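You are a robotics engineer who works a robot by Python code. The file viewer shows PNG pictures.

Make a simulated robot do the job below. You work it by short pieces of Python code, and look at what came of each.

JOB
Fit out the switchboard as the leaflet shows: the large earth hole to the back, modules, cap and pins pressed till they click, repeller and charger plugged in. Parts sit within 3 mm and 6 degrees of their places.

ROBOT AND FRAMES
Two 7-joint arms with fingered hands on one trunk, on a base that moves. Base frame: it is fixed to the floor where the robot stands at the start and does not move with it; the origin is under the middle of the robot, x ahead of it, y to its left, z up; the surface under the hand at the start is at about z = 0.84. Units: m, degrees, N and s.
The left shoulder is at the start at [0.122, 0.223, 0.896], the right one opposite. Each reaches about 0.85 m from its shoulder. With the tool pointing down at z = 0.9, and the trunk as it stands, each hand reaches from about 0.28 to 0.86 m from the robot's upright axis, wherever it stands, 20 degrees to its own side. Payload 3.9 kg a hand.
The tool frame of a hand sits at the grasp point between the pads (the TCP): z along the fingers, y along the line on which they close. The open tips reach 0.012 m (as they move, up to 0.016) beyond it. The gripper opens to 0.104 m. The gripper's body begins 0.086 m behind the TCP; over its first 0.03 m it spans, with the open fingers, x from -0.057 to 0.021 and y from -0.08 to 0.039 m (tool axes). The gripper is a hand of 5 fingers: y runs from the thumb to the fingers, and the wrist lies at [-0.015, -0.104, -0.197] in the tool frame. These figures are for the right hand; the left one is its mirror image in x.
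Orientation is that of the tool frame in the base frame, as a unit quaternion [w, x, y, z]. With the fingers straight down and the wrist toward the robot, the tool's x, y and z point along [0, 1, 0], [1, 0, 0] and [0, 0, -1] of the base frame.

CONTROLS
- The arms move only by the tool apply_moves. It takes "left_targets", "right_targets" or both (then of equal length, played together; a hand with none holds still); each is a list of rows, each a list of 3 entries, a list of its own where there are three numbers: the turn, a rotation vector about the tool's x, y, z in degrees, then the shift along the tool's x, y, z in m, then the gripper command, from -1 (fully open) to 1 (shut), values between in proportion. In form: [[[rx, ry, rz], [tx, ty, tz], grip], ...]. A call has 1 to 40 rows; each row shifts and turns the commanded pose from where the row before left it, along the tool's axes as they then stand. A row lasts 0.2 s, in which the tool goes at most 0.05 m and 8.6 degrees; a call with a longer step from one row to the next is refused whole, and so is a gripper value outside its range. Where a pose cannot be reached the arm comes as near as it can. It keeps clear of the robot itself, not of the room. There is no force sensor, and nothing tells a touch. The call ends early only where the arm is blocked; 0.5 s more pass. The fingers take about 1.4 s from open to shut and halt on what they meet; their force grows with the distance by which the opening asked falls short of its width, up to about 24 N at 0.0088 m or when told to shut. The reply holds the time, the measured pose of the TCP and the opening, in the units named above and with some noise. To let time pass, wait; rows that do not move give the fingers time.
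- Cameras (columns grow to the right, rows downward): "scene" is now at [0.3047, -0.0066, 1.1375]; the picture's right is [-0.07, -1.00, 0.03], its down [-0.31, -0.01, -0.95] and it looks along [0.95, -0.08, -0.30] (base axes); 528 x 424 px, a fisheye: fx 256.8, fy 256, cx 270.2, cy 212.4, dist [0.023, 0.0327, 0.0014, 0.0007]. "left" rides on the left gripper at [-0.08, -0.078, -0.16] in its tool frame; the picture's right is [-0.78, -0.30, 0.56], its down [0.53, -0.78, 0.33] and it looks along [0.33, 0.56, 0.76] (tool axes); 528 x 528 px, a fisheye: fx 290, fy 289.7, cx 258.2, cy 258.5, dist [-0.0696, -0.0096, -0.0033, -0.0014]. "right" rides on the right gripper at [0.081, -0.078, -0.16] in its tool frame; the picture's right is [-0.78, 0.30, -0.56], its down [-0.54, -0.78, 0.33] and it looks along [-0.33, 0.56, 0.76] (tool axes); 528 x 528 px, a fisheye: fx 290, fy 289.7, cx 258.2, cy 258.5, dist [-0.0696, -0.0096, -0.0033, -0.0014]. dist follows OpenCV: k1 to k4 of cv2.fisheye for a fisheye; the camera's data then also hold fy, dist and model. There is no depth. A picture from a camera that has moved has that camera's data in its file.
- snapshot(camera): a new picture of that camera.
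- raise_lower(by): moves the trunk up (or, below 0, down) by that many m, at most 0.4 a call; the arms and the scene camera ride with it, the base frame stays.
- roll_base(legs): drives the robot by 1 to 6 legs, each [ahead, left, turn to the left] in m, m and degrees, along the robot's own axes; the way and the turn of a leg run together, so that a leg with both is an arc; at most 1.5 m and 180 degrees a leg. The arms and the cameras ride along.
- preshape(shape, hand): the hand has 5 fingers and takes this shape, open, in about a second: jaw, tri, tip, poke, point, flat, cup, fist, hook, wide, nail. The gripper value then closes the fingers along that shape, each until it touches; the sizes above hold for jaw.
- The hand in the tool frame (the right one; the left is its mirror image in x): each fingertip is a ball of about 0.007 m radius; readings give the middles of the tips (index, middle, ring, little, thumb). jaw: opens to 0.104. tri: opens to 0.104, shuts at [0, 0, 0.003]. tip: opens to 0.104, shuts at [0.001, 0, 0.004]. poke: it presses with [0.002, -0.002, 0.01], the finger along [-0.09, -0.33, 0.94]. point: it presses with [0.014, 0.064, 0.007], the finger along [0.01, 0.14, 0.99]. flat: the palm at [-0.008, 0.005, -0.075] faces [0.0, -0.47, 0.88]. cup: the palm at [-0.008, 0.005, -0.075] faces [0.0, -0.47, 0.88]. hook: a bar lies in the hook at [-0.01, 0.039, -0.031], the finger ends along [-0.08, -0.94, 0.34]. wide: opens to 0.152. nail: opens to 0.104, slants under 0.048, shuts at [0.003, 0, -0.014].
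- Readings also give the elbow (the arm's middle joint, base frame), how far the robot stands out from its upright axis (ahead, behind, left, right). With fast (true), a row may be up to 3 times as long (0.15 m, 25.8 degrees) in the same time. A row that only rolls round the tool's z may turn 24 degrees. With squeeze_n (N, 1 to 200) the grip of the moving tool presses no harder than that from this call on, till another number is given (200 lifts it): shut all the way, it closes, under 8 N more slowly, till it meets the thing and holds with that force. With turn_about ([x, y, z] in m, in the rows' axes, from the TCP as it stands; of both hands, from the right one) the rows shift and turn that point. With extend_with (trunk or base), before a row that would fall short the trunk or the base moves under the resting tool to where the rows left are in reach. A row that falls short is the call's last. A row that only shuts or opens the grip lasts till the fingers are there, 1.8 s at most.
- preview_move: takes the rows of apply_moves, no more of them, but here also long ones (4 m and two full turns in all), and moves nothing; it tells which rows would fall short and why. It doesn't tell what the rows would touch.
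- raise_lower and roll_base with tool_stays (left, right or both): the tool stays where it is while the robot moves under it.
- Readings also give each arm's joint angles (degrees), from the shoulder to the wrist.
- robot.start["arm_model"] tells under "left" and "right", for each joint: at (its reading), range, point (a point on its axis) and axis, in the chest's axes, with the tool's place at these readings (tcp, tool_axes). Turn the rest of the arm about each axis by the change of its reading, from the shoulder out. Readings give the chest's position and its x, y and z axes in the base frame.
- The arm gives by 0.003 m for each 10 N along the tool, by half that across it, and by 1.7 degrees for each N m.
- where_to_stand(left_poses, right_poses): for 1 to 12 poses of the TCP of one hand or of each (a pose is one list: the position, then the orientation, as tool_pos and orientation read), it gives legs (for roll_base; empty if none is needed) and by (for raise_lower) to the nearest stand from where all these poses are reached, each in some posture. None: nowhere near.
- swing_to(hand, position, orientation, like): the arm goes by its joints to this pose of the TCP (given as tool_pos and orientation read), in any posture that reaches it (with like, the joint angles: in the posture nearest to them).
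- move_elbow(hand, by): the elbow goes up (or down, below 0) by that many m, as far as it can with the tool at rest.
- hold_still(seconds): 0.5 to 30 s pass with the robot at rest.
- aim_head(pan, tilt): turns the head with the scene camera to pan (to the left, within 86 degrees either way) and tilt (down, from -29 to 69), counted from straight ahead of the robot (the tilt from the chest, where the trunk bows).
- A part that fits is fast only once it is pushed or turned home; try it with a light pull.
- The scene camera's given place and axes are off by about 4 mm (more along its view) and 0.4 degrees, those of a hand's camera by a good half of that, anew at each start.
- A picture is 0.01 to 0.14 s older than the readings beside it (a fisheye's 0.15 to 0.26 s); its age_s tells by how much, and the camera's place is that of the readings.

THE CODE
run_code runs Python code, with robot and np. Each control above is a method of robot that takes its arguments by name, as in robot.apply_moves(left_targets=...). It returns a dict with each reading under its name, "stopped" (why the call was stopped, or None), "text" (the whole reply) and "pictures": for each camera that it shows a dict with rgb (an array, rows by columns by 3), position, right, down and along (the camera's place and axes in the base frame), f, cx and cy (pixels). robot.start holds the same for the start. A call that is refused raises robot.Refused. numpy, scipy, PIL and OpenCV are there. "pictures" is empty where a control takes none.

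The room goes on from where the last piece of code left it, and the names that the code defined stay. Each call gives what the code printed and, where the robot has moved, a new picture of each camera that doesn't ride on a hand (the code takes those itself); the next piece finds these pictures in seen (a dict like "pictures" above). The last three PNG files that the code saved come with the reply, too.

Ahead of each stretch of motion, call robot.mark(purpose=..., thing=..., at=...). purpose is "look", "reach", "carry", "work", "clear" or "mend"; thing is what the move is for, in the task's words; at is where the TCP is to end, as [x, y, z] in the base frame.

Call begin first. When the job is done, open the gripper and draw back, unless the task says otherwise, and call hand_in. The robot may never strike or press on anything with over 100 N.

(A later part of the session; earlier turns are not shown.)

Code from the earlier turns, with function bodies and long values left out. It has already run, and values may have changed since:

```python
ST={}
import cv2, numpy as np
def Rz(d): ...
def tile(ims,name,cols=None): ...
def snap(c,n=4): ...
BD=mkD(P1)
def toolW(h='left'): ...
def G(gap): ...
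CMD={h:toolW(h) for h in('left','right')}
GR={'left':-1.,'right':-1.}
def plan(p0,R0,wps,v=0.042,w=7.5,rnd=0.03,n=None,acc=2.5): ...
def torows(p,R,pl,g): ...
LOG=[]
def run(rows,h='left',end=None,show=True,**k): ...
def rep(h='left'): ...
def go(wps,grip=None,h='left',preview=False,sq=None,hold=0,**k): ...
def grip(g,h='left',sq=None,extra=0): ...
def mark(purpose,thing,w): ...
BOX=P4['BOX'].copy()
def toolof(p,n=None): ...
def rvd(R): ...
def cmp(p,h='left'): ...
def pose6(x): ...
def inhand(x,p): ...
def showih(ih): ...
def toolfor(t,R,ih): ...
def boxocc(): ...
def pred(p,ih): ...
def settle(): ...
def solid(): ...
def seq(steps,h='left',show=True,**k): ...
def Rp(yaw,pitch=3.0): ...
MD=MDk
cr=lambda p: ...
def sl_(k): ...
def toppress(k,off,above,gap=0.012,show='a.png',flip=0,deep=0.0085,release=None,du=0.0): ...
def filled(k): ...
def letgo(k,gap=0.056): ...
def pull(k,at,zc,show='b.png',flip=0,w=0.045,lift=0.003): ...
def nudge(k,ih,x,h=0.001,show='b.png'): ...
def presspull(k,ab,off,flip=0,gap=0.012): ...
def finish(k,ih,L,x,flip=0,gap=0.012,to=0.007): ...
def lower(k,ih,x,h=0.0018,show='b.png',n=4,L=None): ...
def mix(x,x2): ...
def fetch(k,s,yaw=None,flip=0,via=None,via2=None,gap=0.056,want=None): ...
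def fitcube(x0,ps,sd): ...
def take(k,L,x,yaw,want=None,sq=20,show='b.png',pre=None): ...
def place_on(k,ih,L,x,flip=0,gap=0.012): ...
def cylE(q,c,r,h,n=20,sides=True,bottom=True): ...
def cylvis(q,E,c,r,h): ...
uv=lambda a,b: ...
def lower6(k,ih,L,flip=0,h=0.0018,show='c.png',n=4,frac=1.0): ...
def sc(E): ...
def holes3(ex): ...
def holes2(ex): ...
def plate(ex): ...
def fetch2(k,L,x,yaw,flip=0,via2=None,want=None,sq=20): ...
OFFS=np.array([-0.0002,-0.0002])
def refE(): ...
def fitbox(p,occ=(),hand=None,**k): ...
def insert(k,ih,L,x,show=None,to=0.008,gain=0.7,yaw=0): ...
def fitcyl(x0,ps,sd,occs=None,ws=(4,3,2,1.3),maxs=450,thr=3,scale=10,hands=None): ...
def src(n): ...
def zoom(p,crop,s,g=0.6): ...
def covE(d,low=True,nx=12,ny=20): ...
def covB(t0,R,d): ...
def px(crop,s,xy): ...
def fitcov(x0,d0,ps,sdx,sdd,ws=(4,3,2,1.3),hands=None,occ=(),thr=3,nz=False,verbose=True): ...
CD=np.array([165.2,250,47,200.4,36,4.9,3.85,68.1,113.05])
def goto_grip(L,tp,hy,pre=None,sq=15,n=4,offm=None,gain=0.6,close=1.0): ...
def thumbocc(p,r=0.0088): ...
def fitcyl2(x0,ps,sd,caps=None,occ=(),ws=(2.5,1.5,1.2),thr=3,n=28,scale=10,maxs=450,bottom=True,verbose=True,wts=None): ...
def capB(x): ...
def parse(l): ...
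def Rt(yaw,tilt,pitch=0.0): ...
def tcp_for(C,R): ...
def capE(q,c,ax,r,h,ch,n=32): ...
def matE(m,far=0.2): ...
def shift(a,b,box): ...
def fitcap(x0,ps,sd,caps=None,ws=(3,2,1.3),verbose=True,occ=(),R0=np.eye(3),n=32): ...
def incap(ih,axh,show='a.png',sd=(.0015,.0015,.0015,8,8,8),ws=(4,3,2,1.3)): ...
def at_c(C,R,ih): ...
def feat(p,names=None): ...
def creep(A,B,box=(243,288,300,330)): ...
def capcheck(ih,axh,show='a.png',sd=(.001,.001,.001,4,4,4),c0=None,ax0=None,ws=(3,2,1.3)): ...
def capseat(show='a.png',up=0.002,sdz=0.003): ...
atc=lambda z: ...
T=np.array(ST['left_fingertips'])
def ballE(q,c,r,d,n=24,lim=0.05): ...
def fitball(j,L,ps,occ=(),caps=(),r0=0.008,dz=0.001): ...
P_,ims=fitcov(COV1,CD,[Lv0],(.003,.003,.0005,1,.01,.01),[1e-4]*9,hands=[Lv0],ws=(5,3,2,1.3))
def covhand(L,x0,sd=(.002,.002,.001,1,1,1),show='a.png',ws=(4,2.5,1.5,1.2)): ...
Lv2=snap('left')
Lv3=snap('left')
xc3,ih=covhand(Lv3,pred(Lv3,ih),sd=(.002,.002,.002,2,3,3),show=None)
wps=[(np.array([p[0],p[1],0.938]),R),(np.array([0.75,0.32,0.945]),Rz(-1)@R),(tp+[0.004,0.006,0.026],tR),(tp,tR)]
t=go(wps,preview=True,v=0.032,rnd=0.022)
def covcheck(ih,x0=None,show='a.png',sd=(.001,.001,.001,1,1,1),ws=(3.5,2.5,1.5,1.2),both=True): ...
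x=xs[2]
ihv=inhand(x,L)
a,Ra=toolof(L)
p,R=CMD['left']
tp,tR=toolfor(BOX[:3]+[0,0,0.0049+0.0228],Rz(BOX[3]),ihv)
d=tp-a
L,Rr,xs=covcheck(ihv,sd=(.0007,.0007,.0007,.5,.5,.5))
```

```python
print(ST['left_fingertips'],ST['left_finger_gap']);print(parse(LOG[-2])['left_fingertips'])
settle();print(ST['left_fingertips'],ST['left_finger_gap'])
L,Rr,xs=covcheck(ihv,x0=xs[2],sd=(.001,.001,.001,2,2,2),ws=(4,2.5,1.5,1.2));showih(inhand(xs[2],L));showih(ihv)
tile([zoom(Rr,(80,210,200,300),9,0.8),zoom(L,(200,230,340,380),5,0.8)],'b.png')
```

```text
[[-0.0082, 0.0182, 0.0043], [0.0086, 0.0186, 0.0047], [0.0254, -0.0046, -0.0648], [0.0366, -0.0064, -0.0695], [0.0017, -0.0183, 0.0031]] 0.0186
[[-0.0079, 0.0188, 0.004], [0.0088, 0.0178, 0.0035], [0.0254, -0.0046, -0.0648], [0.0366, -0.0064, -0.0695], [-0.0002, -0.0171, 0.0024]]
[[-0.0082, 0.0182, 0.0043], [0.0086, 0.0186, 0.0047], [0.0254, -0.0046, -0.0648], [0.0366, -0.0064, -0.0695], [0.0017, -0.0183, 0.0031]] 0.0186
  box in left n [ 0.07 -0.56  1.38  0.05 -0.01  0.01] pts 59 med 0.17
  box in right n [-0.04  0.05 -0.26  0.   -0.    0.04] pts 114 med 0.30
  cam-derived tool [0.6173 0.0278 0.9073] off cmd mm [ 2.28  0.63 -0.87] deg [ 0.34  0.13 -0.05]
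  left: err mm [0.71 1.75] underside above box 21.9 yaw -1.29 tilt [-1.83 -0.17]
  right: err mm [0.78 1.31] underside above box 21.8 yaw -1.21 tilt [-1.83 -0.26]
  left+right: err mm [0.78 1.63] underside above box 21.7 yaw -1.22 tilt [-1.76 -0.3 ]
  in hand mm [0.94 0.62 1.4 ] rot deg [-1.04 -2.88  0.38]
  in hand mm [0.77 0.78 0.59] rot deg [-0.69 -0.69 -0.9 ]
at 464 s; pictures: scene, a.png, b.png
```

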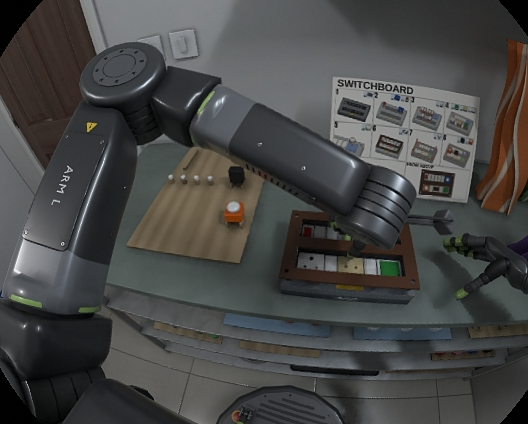

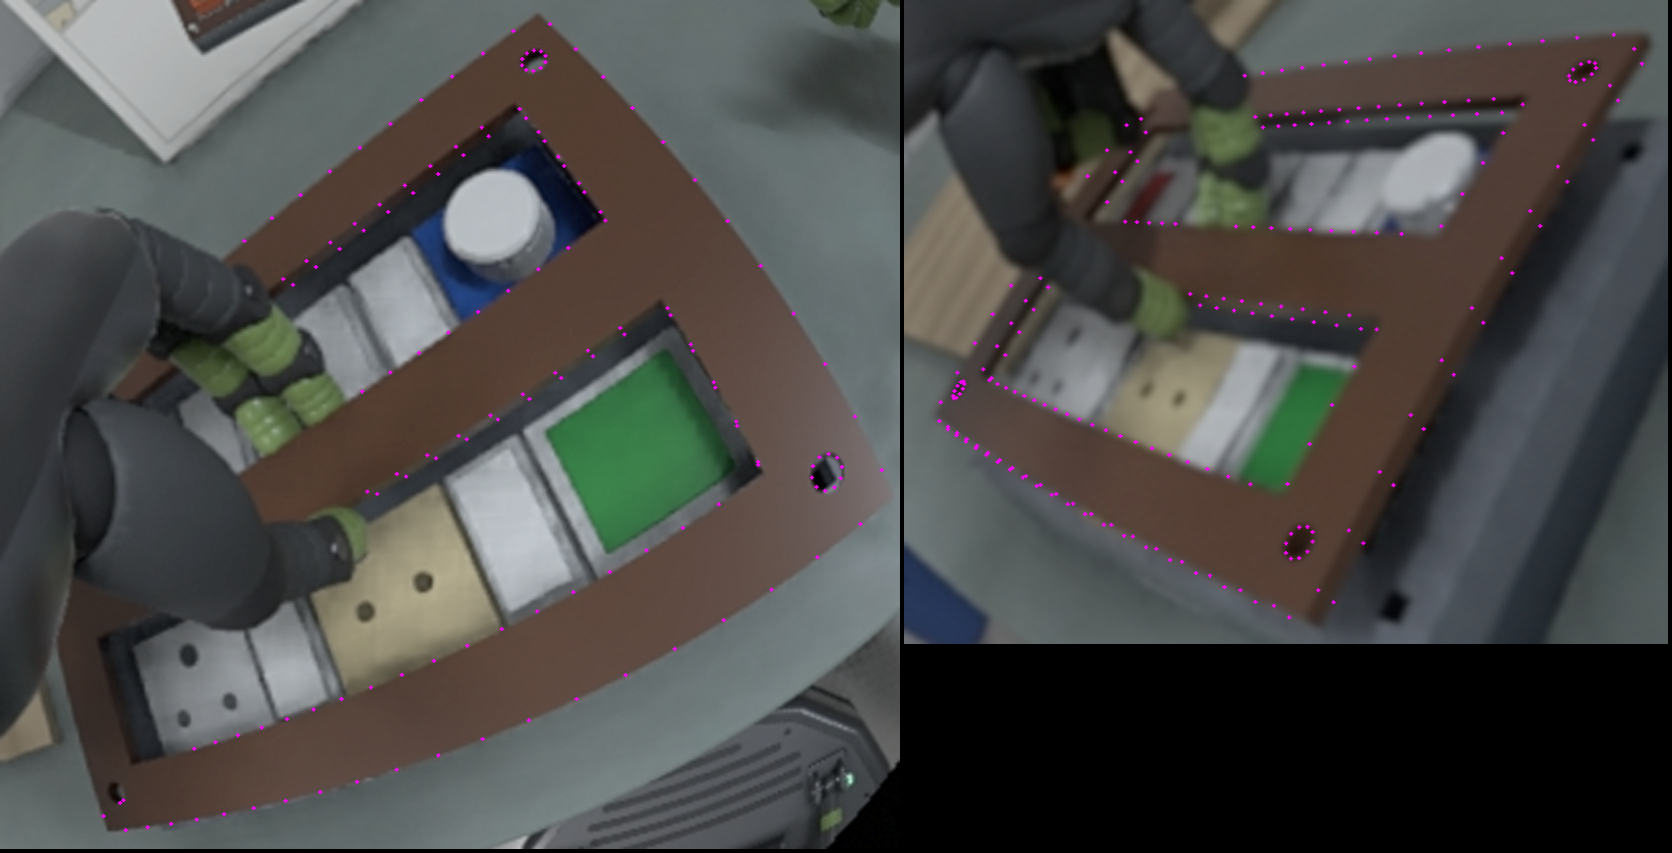

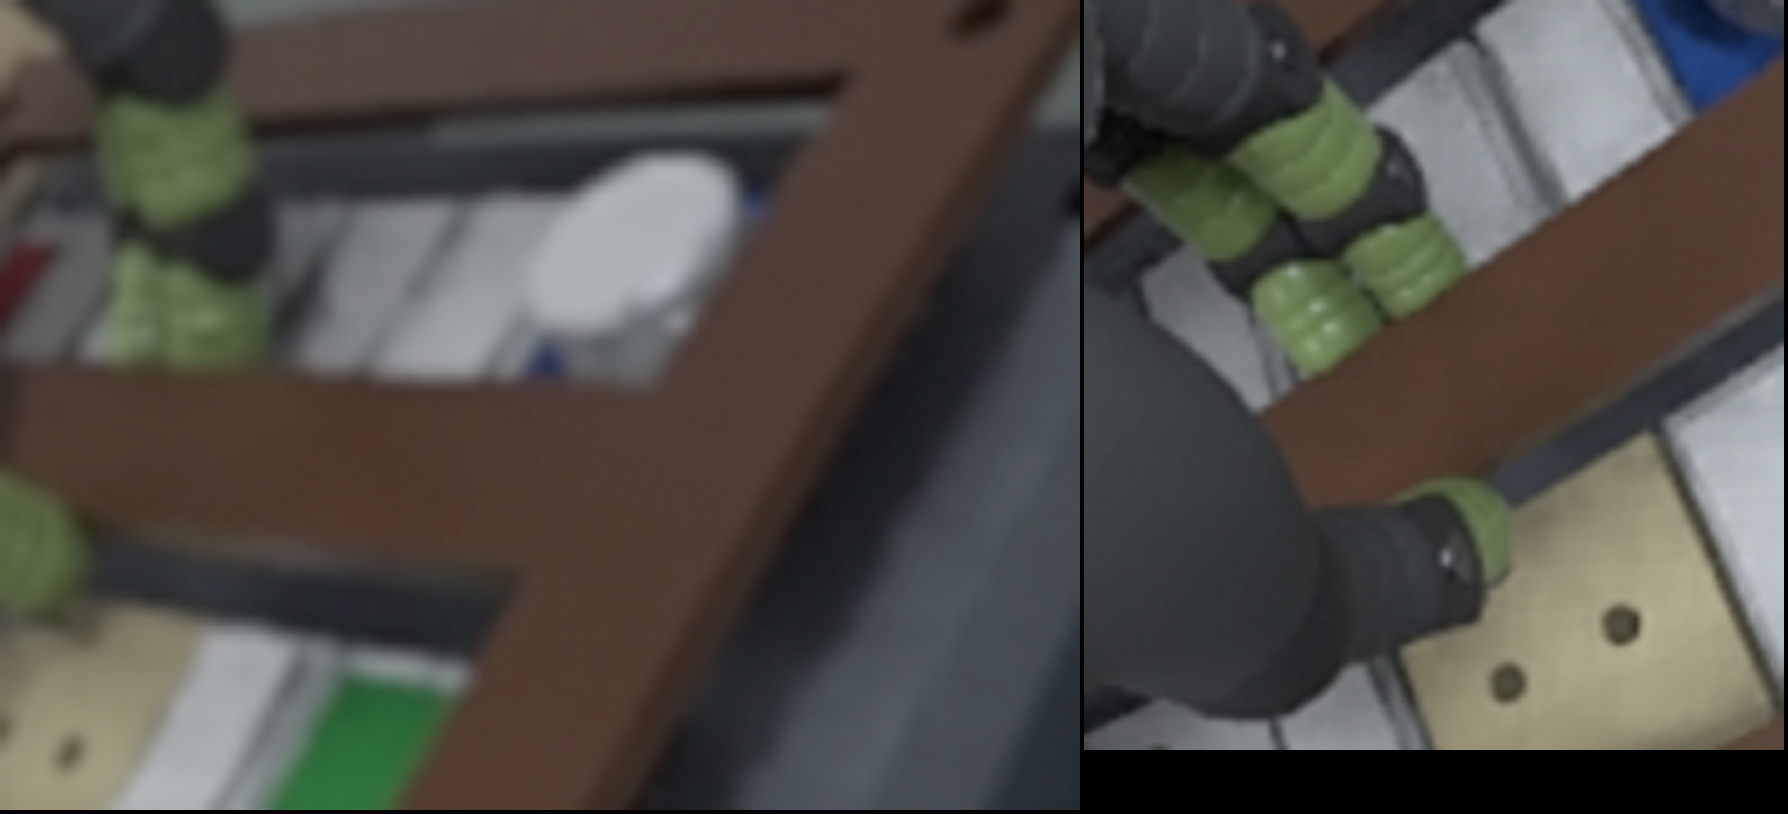

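```python
x=xs[2];ihv=inhand(x,L);a,Ra=toolof(L);p,R=CMD['left']
tp,tR=toolfor(BOX[:3]+[0,0,0.0049+0.0203],Rz(BOX[3]),ihv);d=tp-a;d[:2]-=0.3*(OFFS-(a-p)[:2]);print(d*1e3,rvd(tR@Ra.T))
seq([(p+d,None,3,tR@Ra.T@R)],show=False);settle()
L,Rr,xs=covcheck(ihv,sd=(.0007,.0007,.0007,1,1,1),ws=(4,2.5,1.5,1.2));showih(inhand(xs[2],L))
```

```text
[-0.004  -1.4388 -1.4251] [1.7545 0.3223 1.2211]
  box in left n [ 0.02 -0.09  0.15 -0.01 -0.    0.02] pts 58 med 0.14
  box in right n [-0.15  0.1   0.04 -0.01 -0.01  0.04] pts 97 med 0.20
  cam-derived tool [0.6165 0.0264 0.9058] off cmd mm [ 1.52  0.59 -0.89] deg [-0.16  0.21 -0.27]
  from hand: err mm [-0.01  0.2 ] underside above box 20.3 yaw -0.22 tilt [-0.5   0.08]
  left: err mm [-0.12  0.37] underside above box 20.5 yaw -0.28 tilt [-0.47  0.21]
  right: err mm [-0.14 -0.03] underside above box 20.7 yaw -0.14 tilt [-0.4  -0.04]
  left+right: err mm [-0.12  0.3 ] underside above box 20.5 yaw -0.22 tilt [-0.35 -0.02]
  in hand mm [1.05 0.51 1.17] rot deg [-1.13 -2.73  0.37]
at 465 s; pictures: scene, a.png
```

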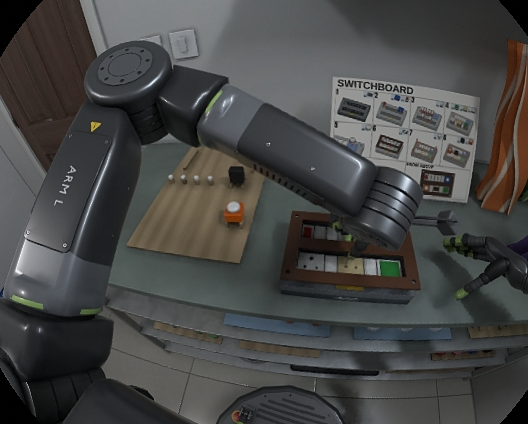

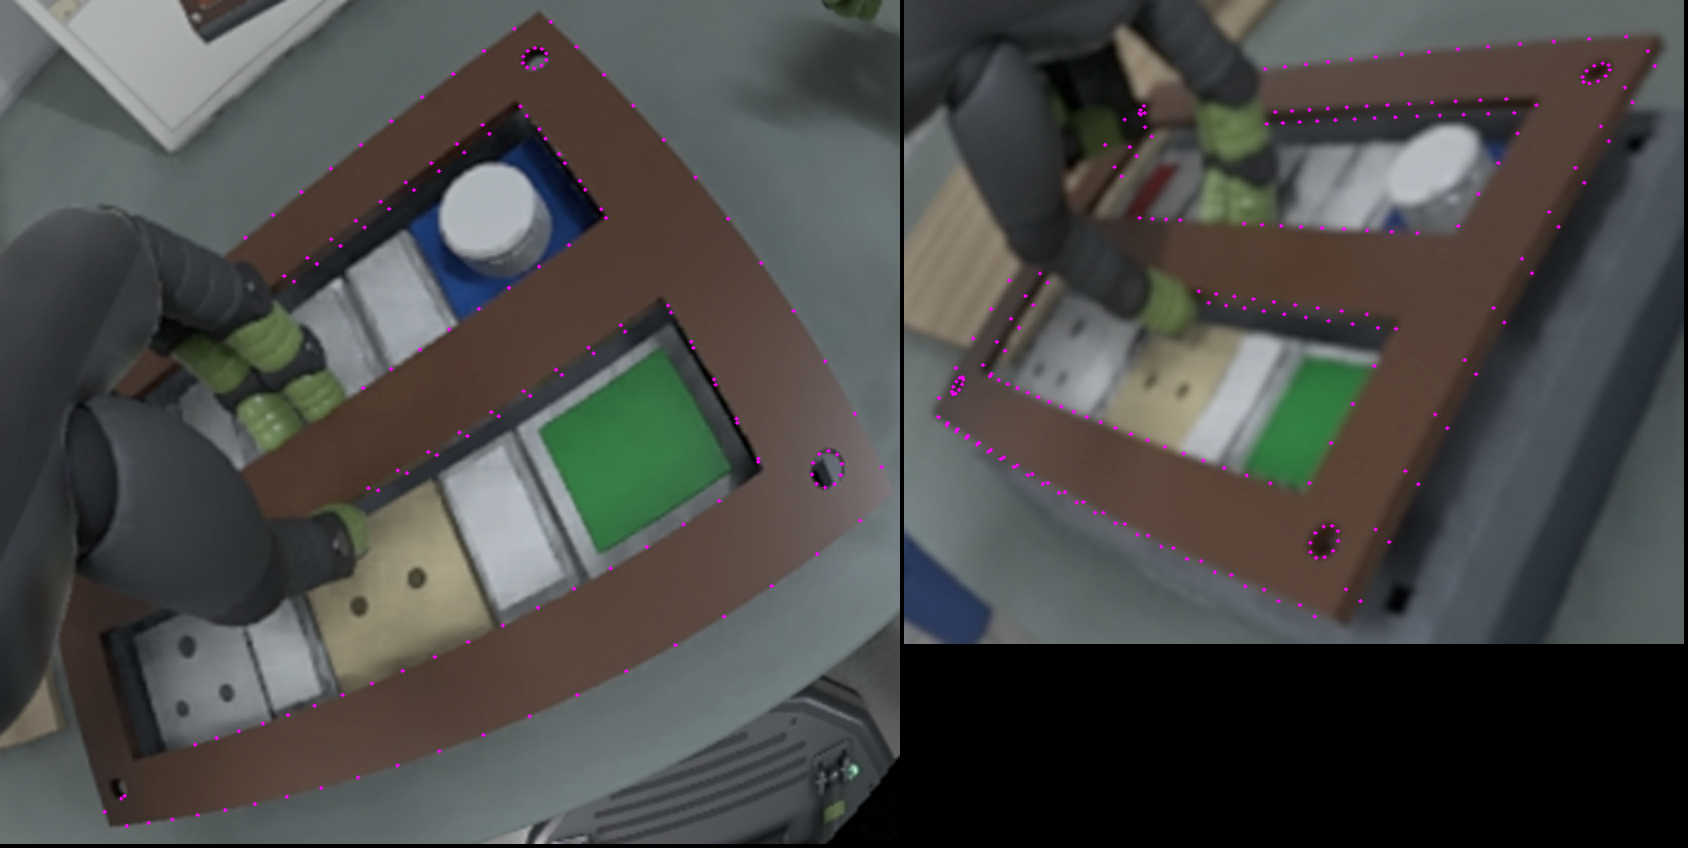

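```python
mark('clear','cover',CMD['left'][0]);grip(G(0.033));settle()
L,Rr,xs=covcheck(None,x0=np.r_[BOX[:3]+[0,0,0.0049],BOX[3],0,0],sd=(.001,.001,.003,1,2,2),ws=(4,2.5,1.5,1.2))
tile([zoom(L,(130,130,500,500),2.5,0.8),zoom(Rr,(20,190,260,400),4,0.8)],'b.png')
```

```text
t 466.2 left at [0.617  0.0253 0.9066] yaw 0.2 | off cmd mm [ 2.  -0.5 -0.1] deg [-0.23  0.07 -0.28] gap 0.0363
  box in left n [ 0.16 -0.06  0.32 -0.01 -0.01 -0.01] pts 70 med 0.14
  box in right n [ 0.17 -0.03 -0.21  0.01 -0.01  0.  ] pts 108 med 0.21
  cam-derived tool [0.6162 0.0262 0.9066] off cmd mm [ 1.19  0.42 -0.08] deg [-0.22 -0.04 -0.27]
  left: err mm [0.35 1.49] underside above box 2.4 yaw -0.06 tilt [-0.91  4.36]
  right: err mm [0.3  0.66] underside above box -0.7 yaw -1.02 tilt [-0.   -0.58]
  left+right: err mm [1.06 0.91] underside above box -0.2 yaw 0.22 tilt [0.98 2.04]
at 467 s; pictures: scene, a.png, b.png
```

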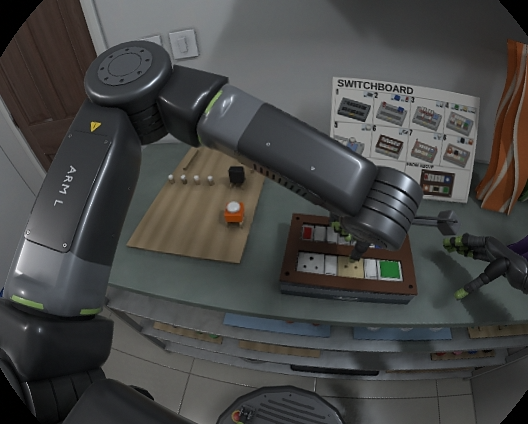

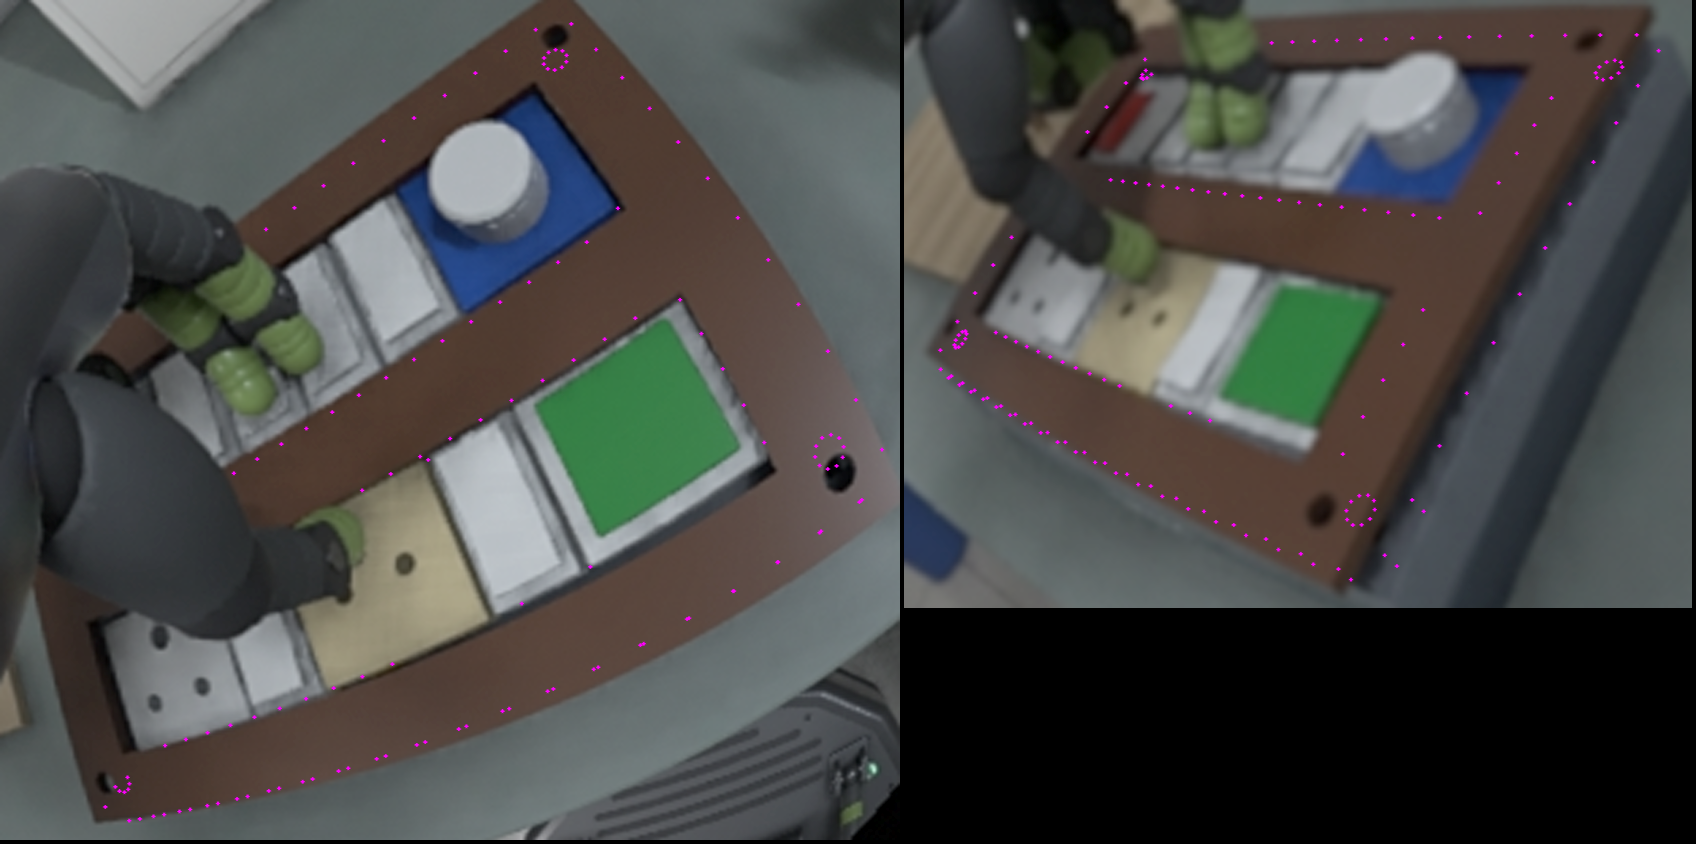

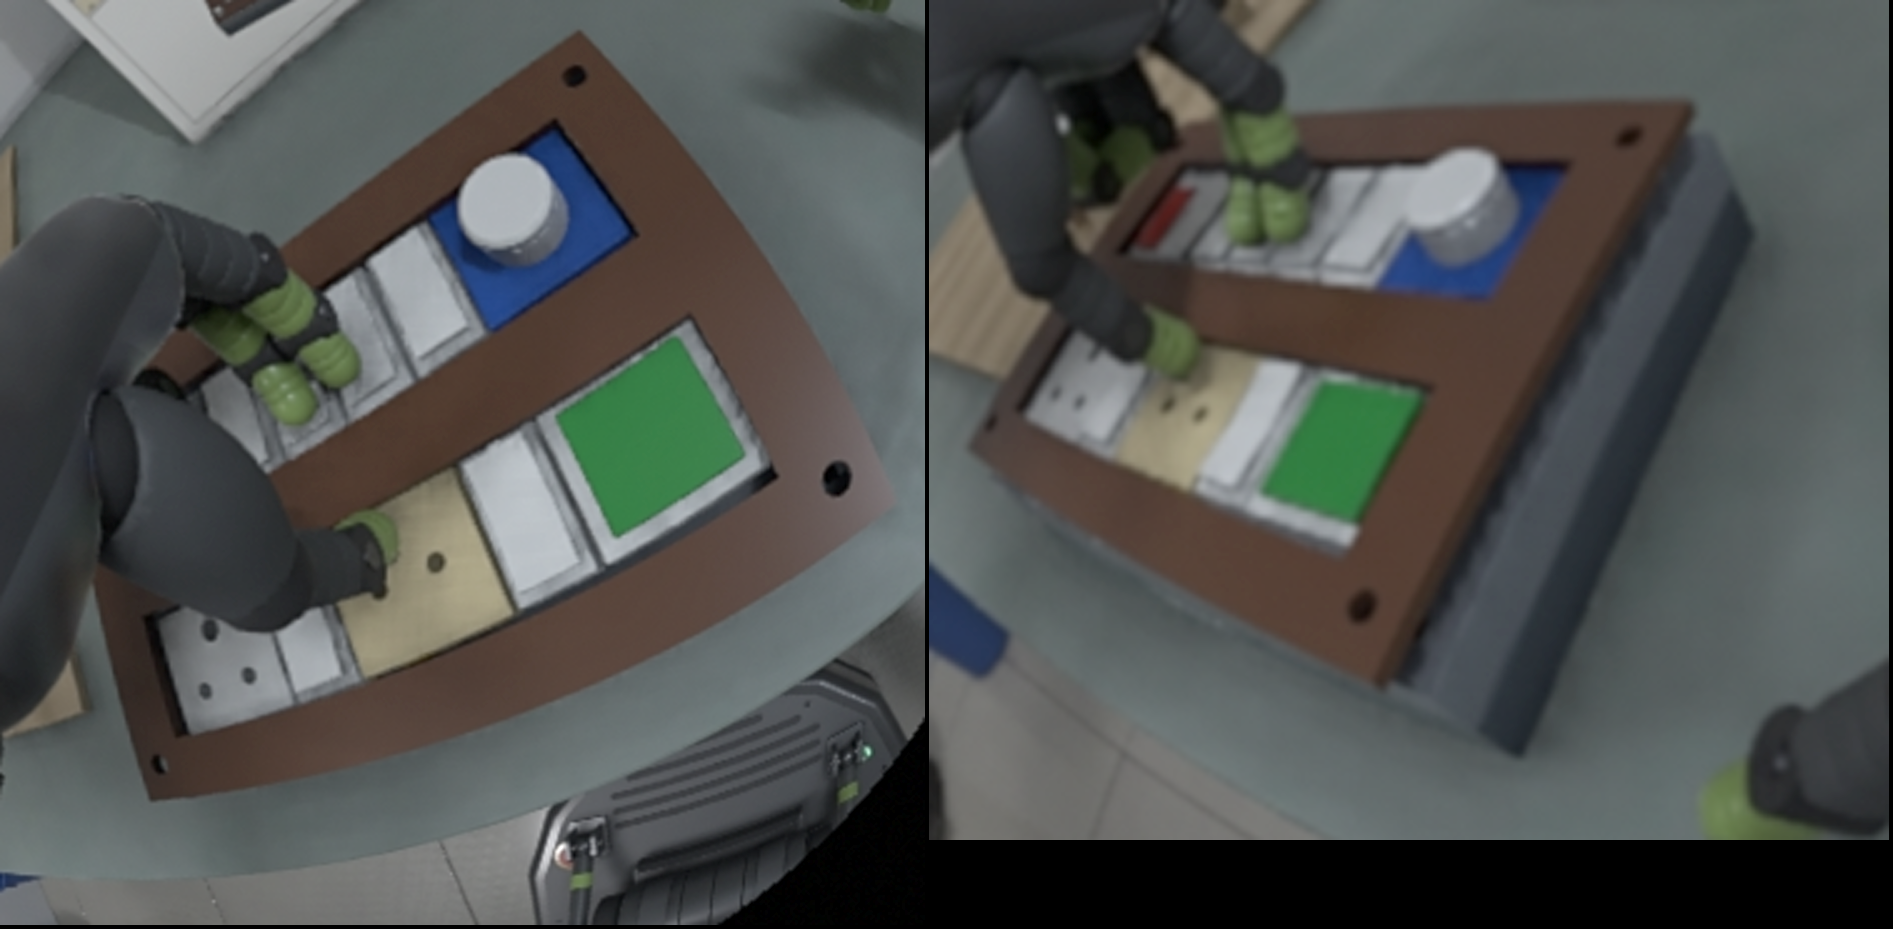

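```python
L,Rr,xs=covcheck(None,x0=np.r_[BOX[:3]+[0,0,0.0149],BOX[3],0,0],sd=(.002,.002,.002,1,2,2),ws=(5,4,2.5,1.5,1.2))
L,Rr,xs=covcheck(None,x0=xs[2],sd=(.001,.001,.001,1,1,1),ws=(3,2,1.5,1.2))
def corners(x):
    t,R=pose6(x)
    for nm,(a_,b_) in dict(BL=(1,1),BR=(1,-1),FL=(-1,1),FR=(-1,-1)).items():
        loc_=np.array([a_*0.0595,b_*0.1002,-0.0049]);w=t+R@loc_-(BOX[:3]+Rz(BOX[3])@(loc_+[0,0,0.0049]));print('   window corner',nm,(w*1e3).round(1))
corners(xs[2])
```

```text
box in left n [ 0.09 -0.07  0.16  0.01 -0.01 -0.03] pts 62 med 0.11
  box in right n [ 0.3  -0.08 -0.23  0.   -0.02  0.01] pts 127 med 0.24
  cam-derived tool [0.6162 0.0262 0.9068] off cmd mm [1.18 0.39 0.1 ] deg [-0.23 -0.06 -0.27]
  left: err mm [-1.61  0.3 ] underside above box 11.0 yaw -1.47 tilt [-0.08 -0.24]
  right: err mm [-1.35 -0.72] underside above box 10.6 yaw -1.34 tilt [ 0.02 -0.39]
  left+right: err mm [-1.44 -0.02] underside above box 10.4 yaw -1.35 tilt [ 0.13 -0.6 ]
  box in left n [ 0.18 -0.07  0.36 -0.01 -0.   -0.  ] pts 65 med 0.11
  box in right n [ 0.23 -0.06 -0.29  0.   -0.01  0.02] pts 110 med 0.21
  cam-derived tool [0.6162 0.0262 0.9066] off cmd mm [ 1.2   0.41 -0.12] deg [-0.22 -0.03 -0.28]
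  left: err mm [-1.58  0.37] underside above box 10.8 yaw -1.50 tilt [-0.11 -0.2 ]
  right: err mm [-1.36 -0.73] underside above box 10.6 yaw -1.36 tilt [ 0.   -0.38]
  left+right: err mm [-1.46  0.07] underside above box 10.3 yaw -1.38 tilt [ 0.12 -0.55]
   window corner BL [ 1.  -1.4 11.1]
   window corner BR [-3.8 -1.3 10.6]
   window corner FL [ 1.   1.5 10. ]
   window corner FR [-3.8  1.5  9.5]
at 467 s; pictures: a.png
```

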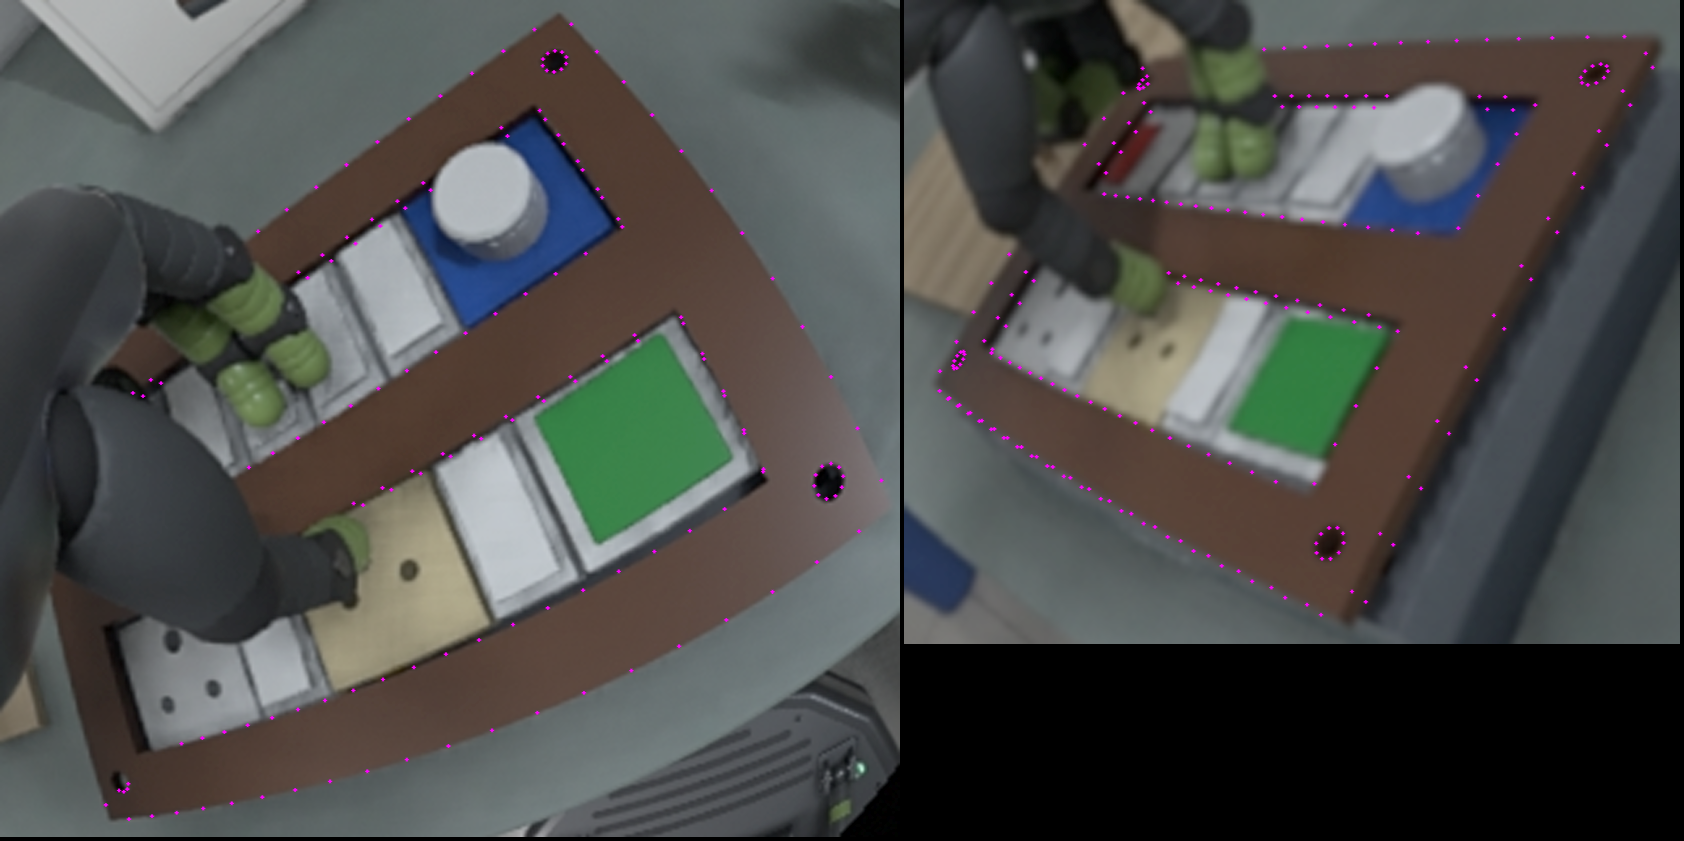

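```python
xcv=xs[2].copy();t0,R0=pose6(xcv)
loc_e=np.array([-0.0826,-0.112,-0.0025]);e_now=t0+R0@loc_e;e_goal=BOX[:3]+Rz(BOX[3])@loc_e;print((e_now-BOX[:3])*1e3,(e_goal-BOX[:3])*1e3)
Rn=Rp(0,-16);TH=np.array([0,-0.033,0.003]);RTH=0.0085
b0=np.array([e_now[0]-RTH-0.004,e_now[1],BOX[2]+0.0137]);tp=b0-Rn@TH
p,R=CMD['left'];mark('mend','cover',tp)
wps=[(p+[0,0,0.016],R),(tp+[0,0,0.02],Rn),(tp,Rn)]
t=go(wps,preview=True,rnd=0.008,grip=G(0.05));assert t.startswith('every row'),t
def late(g0,g1,k): return lambda i,*a:g0 if i<k else g1
pl=plan(p,R,wps,rnd=0.008,v=0.035);rows=torows(p,R,pl,GR['left'])
for r_ in rows[2:]: r_[2]=float(G(0.05))
run(rows,'left',(tp,Rn));settle()
L,Rr,xs=covcheck(None,x0=xcv,sd=(.001,.001,.001,1,1,1),ws=(3,2,1.5,1.2),show=None)
a,Ra=toolof(L);T=np.array(ST['left_fingertips']);print(T[4],'thumb rel box mm',((a+Ra@T[4]-BOX[:3])*1e3).round(1))
ims=fitball(4,L,[L,Rr],occ=covB(*pose6(xcv),CD),r0=0.0085,dz=0)
tile(ims+[zoom(Rr,(60,270,220,390),6,0.8)],'a.png')
```

```text
[ -86.7122 -109.8964   11.6594] [ -82.6122 -111.991    -2.5   ]
t 468.6 left at [ 0.5482 -0.0823  0.9054] yaw 0.1 | off cmd mm [-0.6  0.4  0.4] deg [0.02 0.09 0.08] gap 0.0499
  box in left n [-0.67  0.03  0.   -0.   -0.05  0.01] pts 16 med 0.33
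  box in right n [ 0.08  0.04 -0.41 -0.02 -0.02  0.05] pts 38 med 0.22
  cam-derived tool [ 0.549  -0.0815  0.9063] off cmd mm [0.17 1.25 1.37] deg [ 0.08  0.23 -0.16]
  left: err mm [-1.41  0.08] underside above box 10.4 yaw -1.53 tilt [-0.13 -0.32]
  right: err mm [-1.03 -0.38] underside above box 10.3 yaw -1.63 tilt [-0.03 -0.52]
  left+right: err mm [-0.78  0.26] underside above box 10.1 yaw -1.63 tilt [ 0.07 -0.57]
Traceback (most recent call last):
  File "code136", line 12, in <module>
    L,Rr,xs=covcheck(None,x0=xcv,sd=(.001,.001,.001,1,1,1),ws=(3,2,1.5,1.2),show=None)
            ~~~~~~~~^^^^^^^^^^^^^^^^^^^^^^^^^^^^^^^^^^^^^^^^^^^^^^^^^^^^^^^^^^^^^^^^^^
  File "code130", line 15, in covcheck
    tile(ims,show);return L,Rr,out
    ~~~~^^^^^^^^^^
ValueError: unknown file extension:
at 469 s; pictures: scene
```

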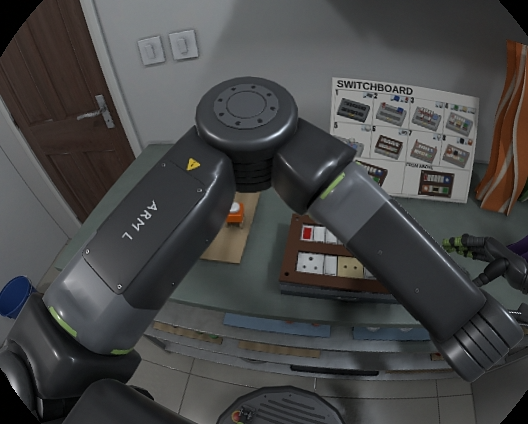

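```python
L,Rr,xs=covcheck(None,x0=xcv,sd=(.001,.001,.001,1,1,1),ws=(3,2,1.5,1.2),show='b.png')
a,Ra=toolof(L);T=np.array(ST['left_fingertips']);print(T[4],'thumb rel box mm',((a+Ra@T[4]-BOX[:3])*1e3).round(1))
ims=fitball(4,L,[L,Rr],occ=covB(*pose6(xcv),CD),r0=0.0085,dz=0)
tile(ims+[zoom(Rr,(60,270,220,400),6,0.8)],'a.png');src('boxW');print(BD);print(ST['left_joint angles'],toolW('right')[0])
```

```text
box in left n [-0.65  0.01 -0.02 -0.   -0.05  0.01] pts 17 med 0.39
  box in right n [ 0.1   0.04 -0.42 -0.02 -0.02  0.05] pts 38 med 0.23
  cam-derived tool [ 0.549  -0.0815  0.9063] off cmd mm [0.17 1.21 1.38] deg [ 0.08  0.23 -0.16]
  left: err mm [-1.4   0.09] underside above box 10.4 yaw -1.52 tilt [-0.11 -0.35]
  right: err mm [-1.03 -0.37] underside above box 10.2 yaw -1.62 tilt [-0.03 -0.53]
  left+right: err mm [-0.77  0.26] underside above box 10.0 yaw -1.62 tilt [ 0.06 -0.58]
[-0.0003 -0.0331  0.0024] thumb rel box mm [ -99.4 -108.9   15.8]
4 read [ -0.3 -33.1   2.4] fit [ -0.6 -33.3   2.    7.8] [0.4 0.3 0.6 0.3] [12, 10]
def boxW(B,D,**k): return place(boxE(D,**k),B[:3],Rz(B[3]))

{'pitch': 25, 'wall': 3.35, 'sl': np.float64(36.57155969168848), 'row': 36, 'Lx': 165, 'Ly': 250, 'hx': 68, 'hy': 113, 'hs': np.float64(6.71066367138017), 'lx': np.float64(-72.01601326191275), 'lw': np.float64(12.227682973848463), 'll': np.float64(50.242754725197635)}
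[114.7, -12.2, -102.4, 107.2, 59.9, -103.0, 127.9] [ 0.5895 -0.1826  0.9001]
at 469 s; pictures: b.png, a.png
```

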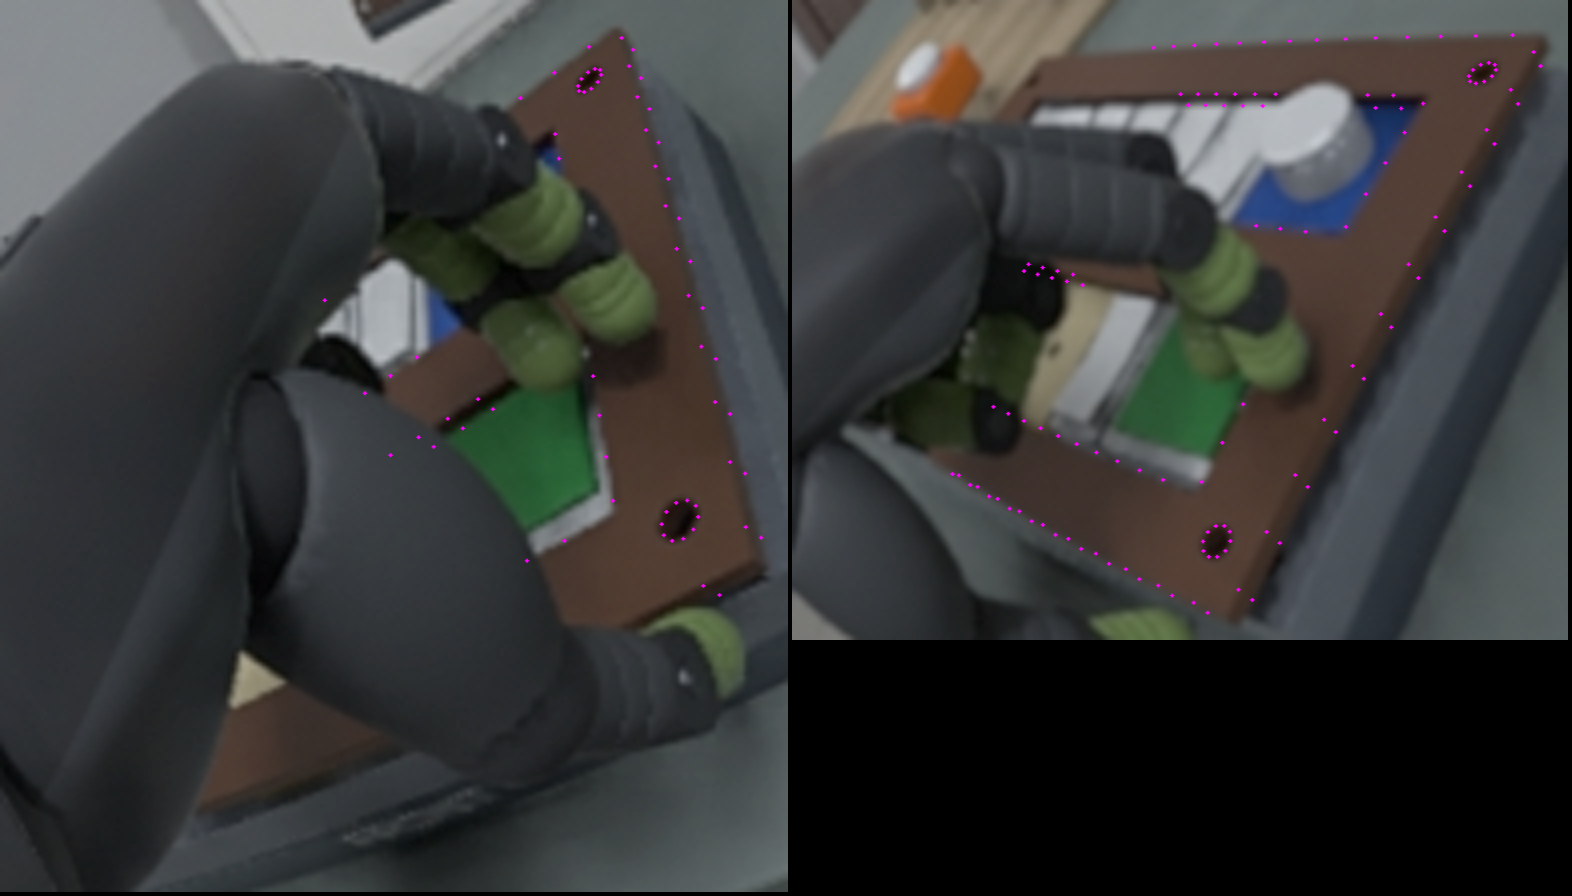

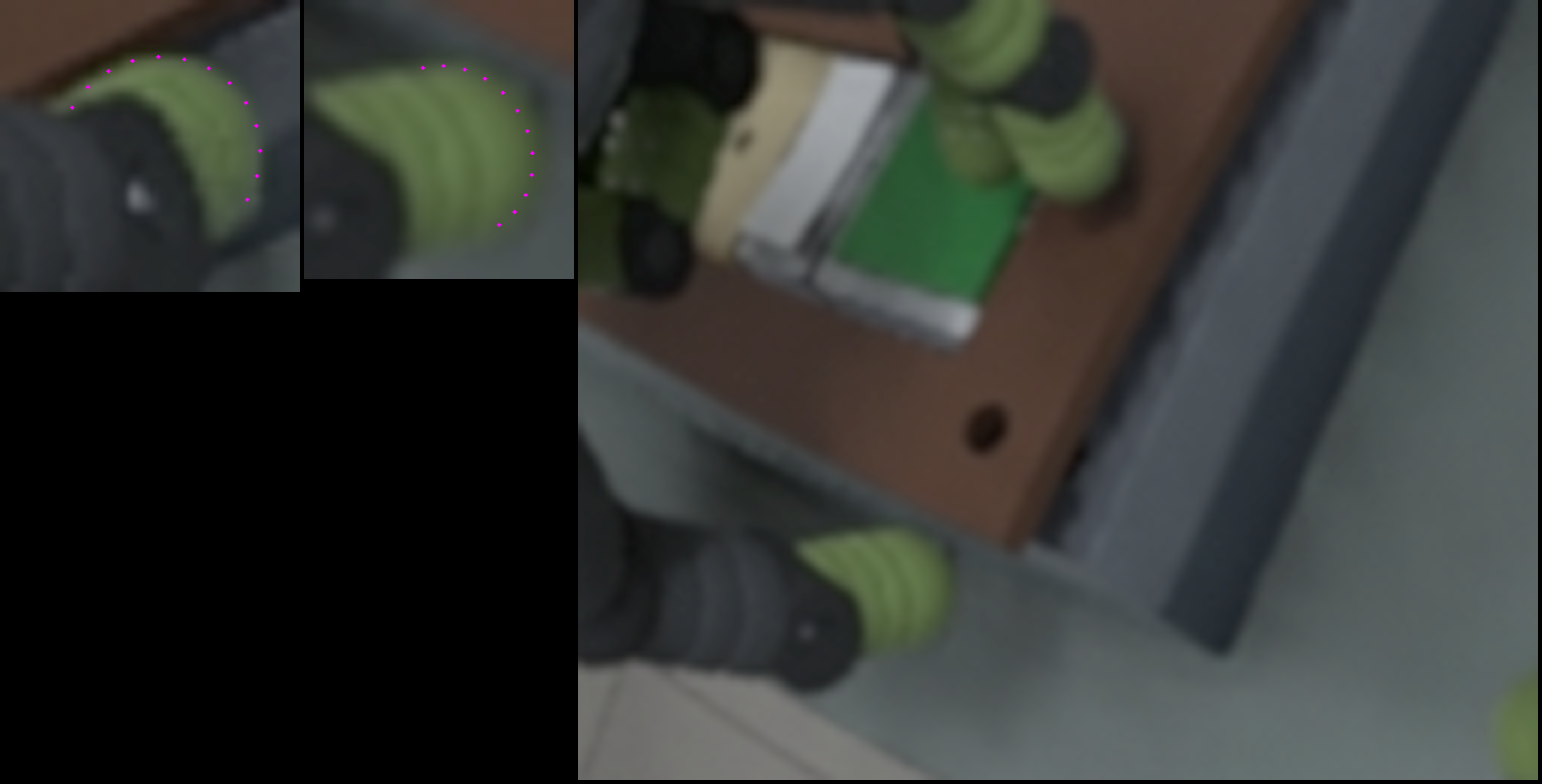

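```python
p,R=CMD['left'];mark('mend','cover',p+[0.0086,-0.002,-0.003])
seq([(p+[0.0035,0,-0.0028],None,2),(p+[0.0085,-0.0016,-0.0028],None,4)],show=False);settle();rep()
L=snap('left');Rr=snap('right')
tile([zoom(L,(130,130,500,500),2.5,0.8),zoom(Rr,(20,190,260,400),4,0.8)],'a.png')
```

```text
t 471.1 left at [ 0.5589 -0.0839  0.9005] yaw -0.1 | off cmd mm [ 1.6  0.4 -1.7] deg [ 0.04  0.09 -0.08] gap 0.05
at 471 s; pictures: scene, a.png
```

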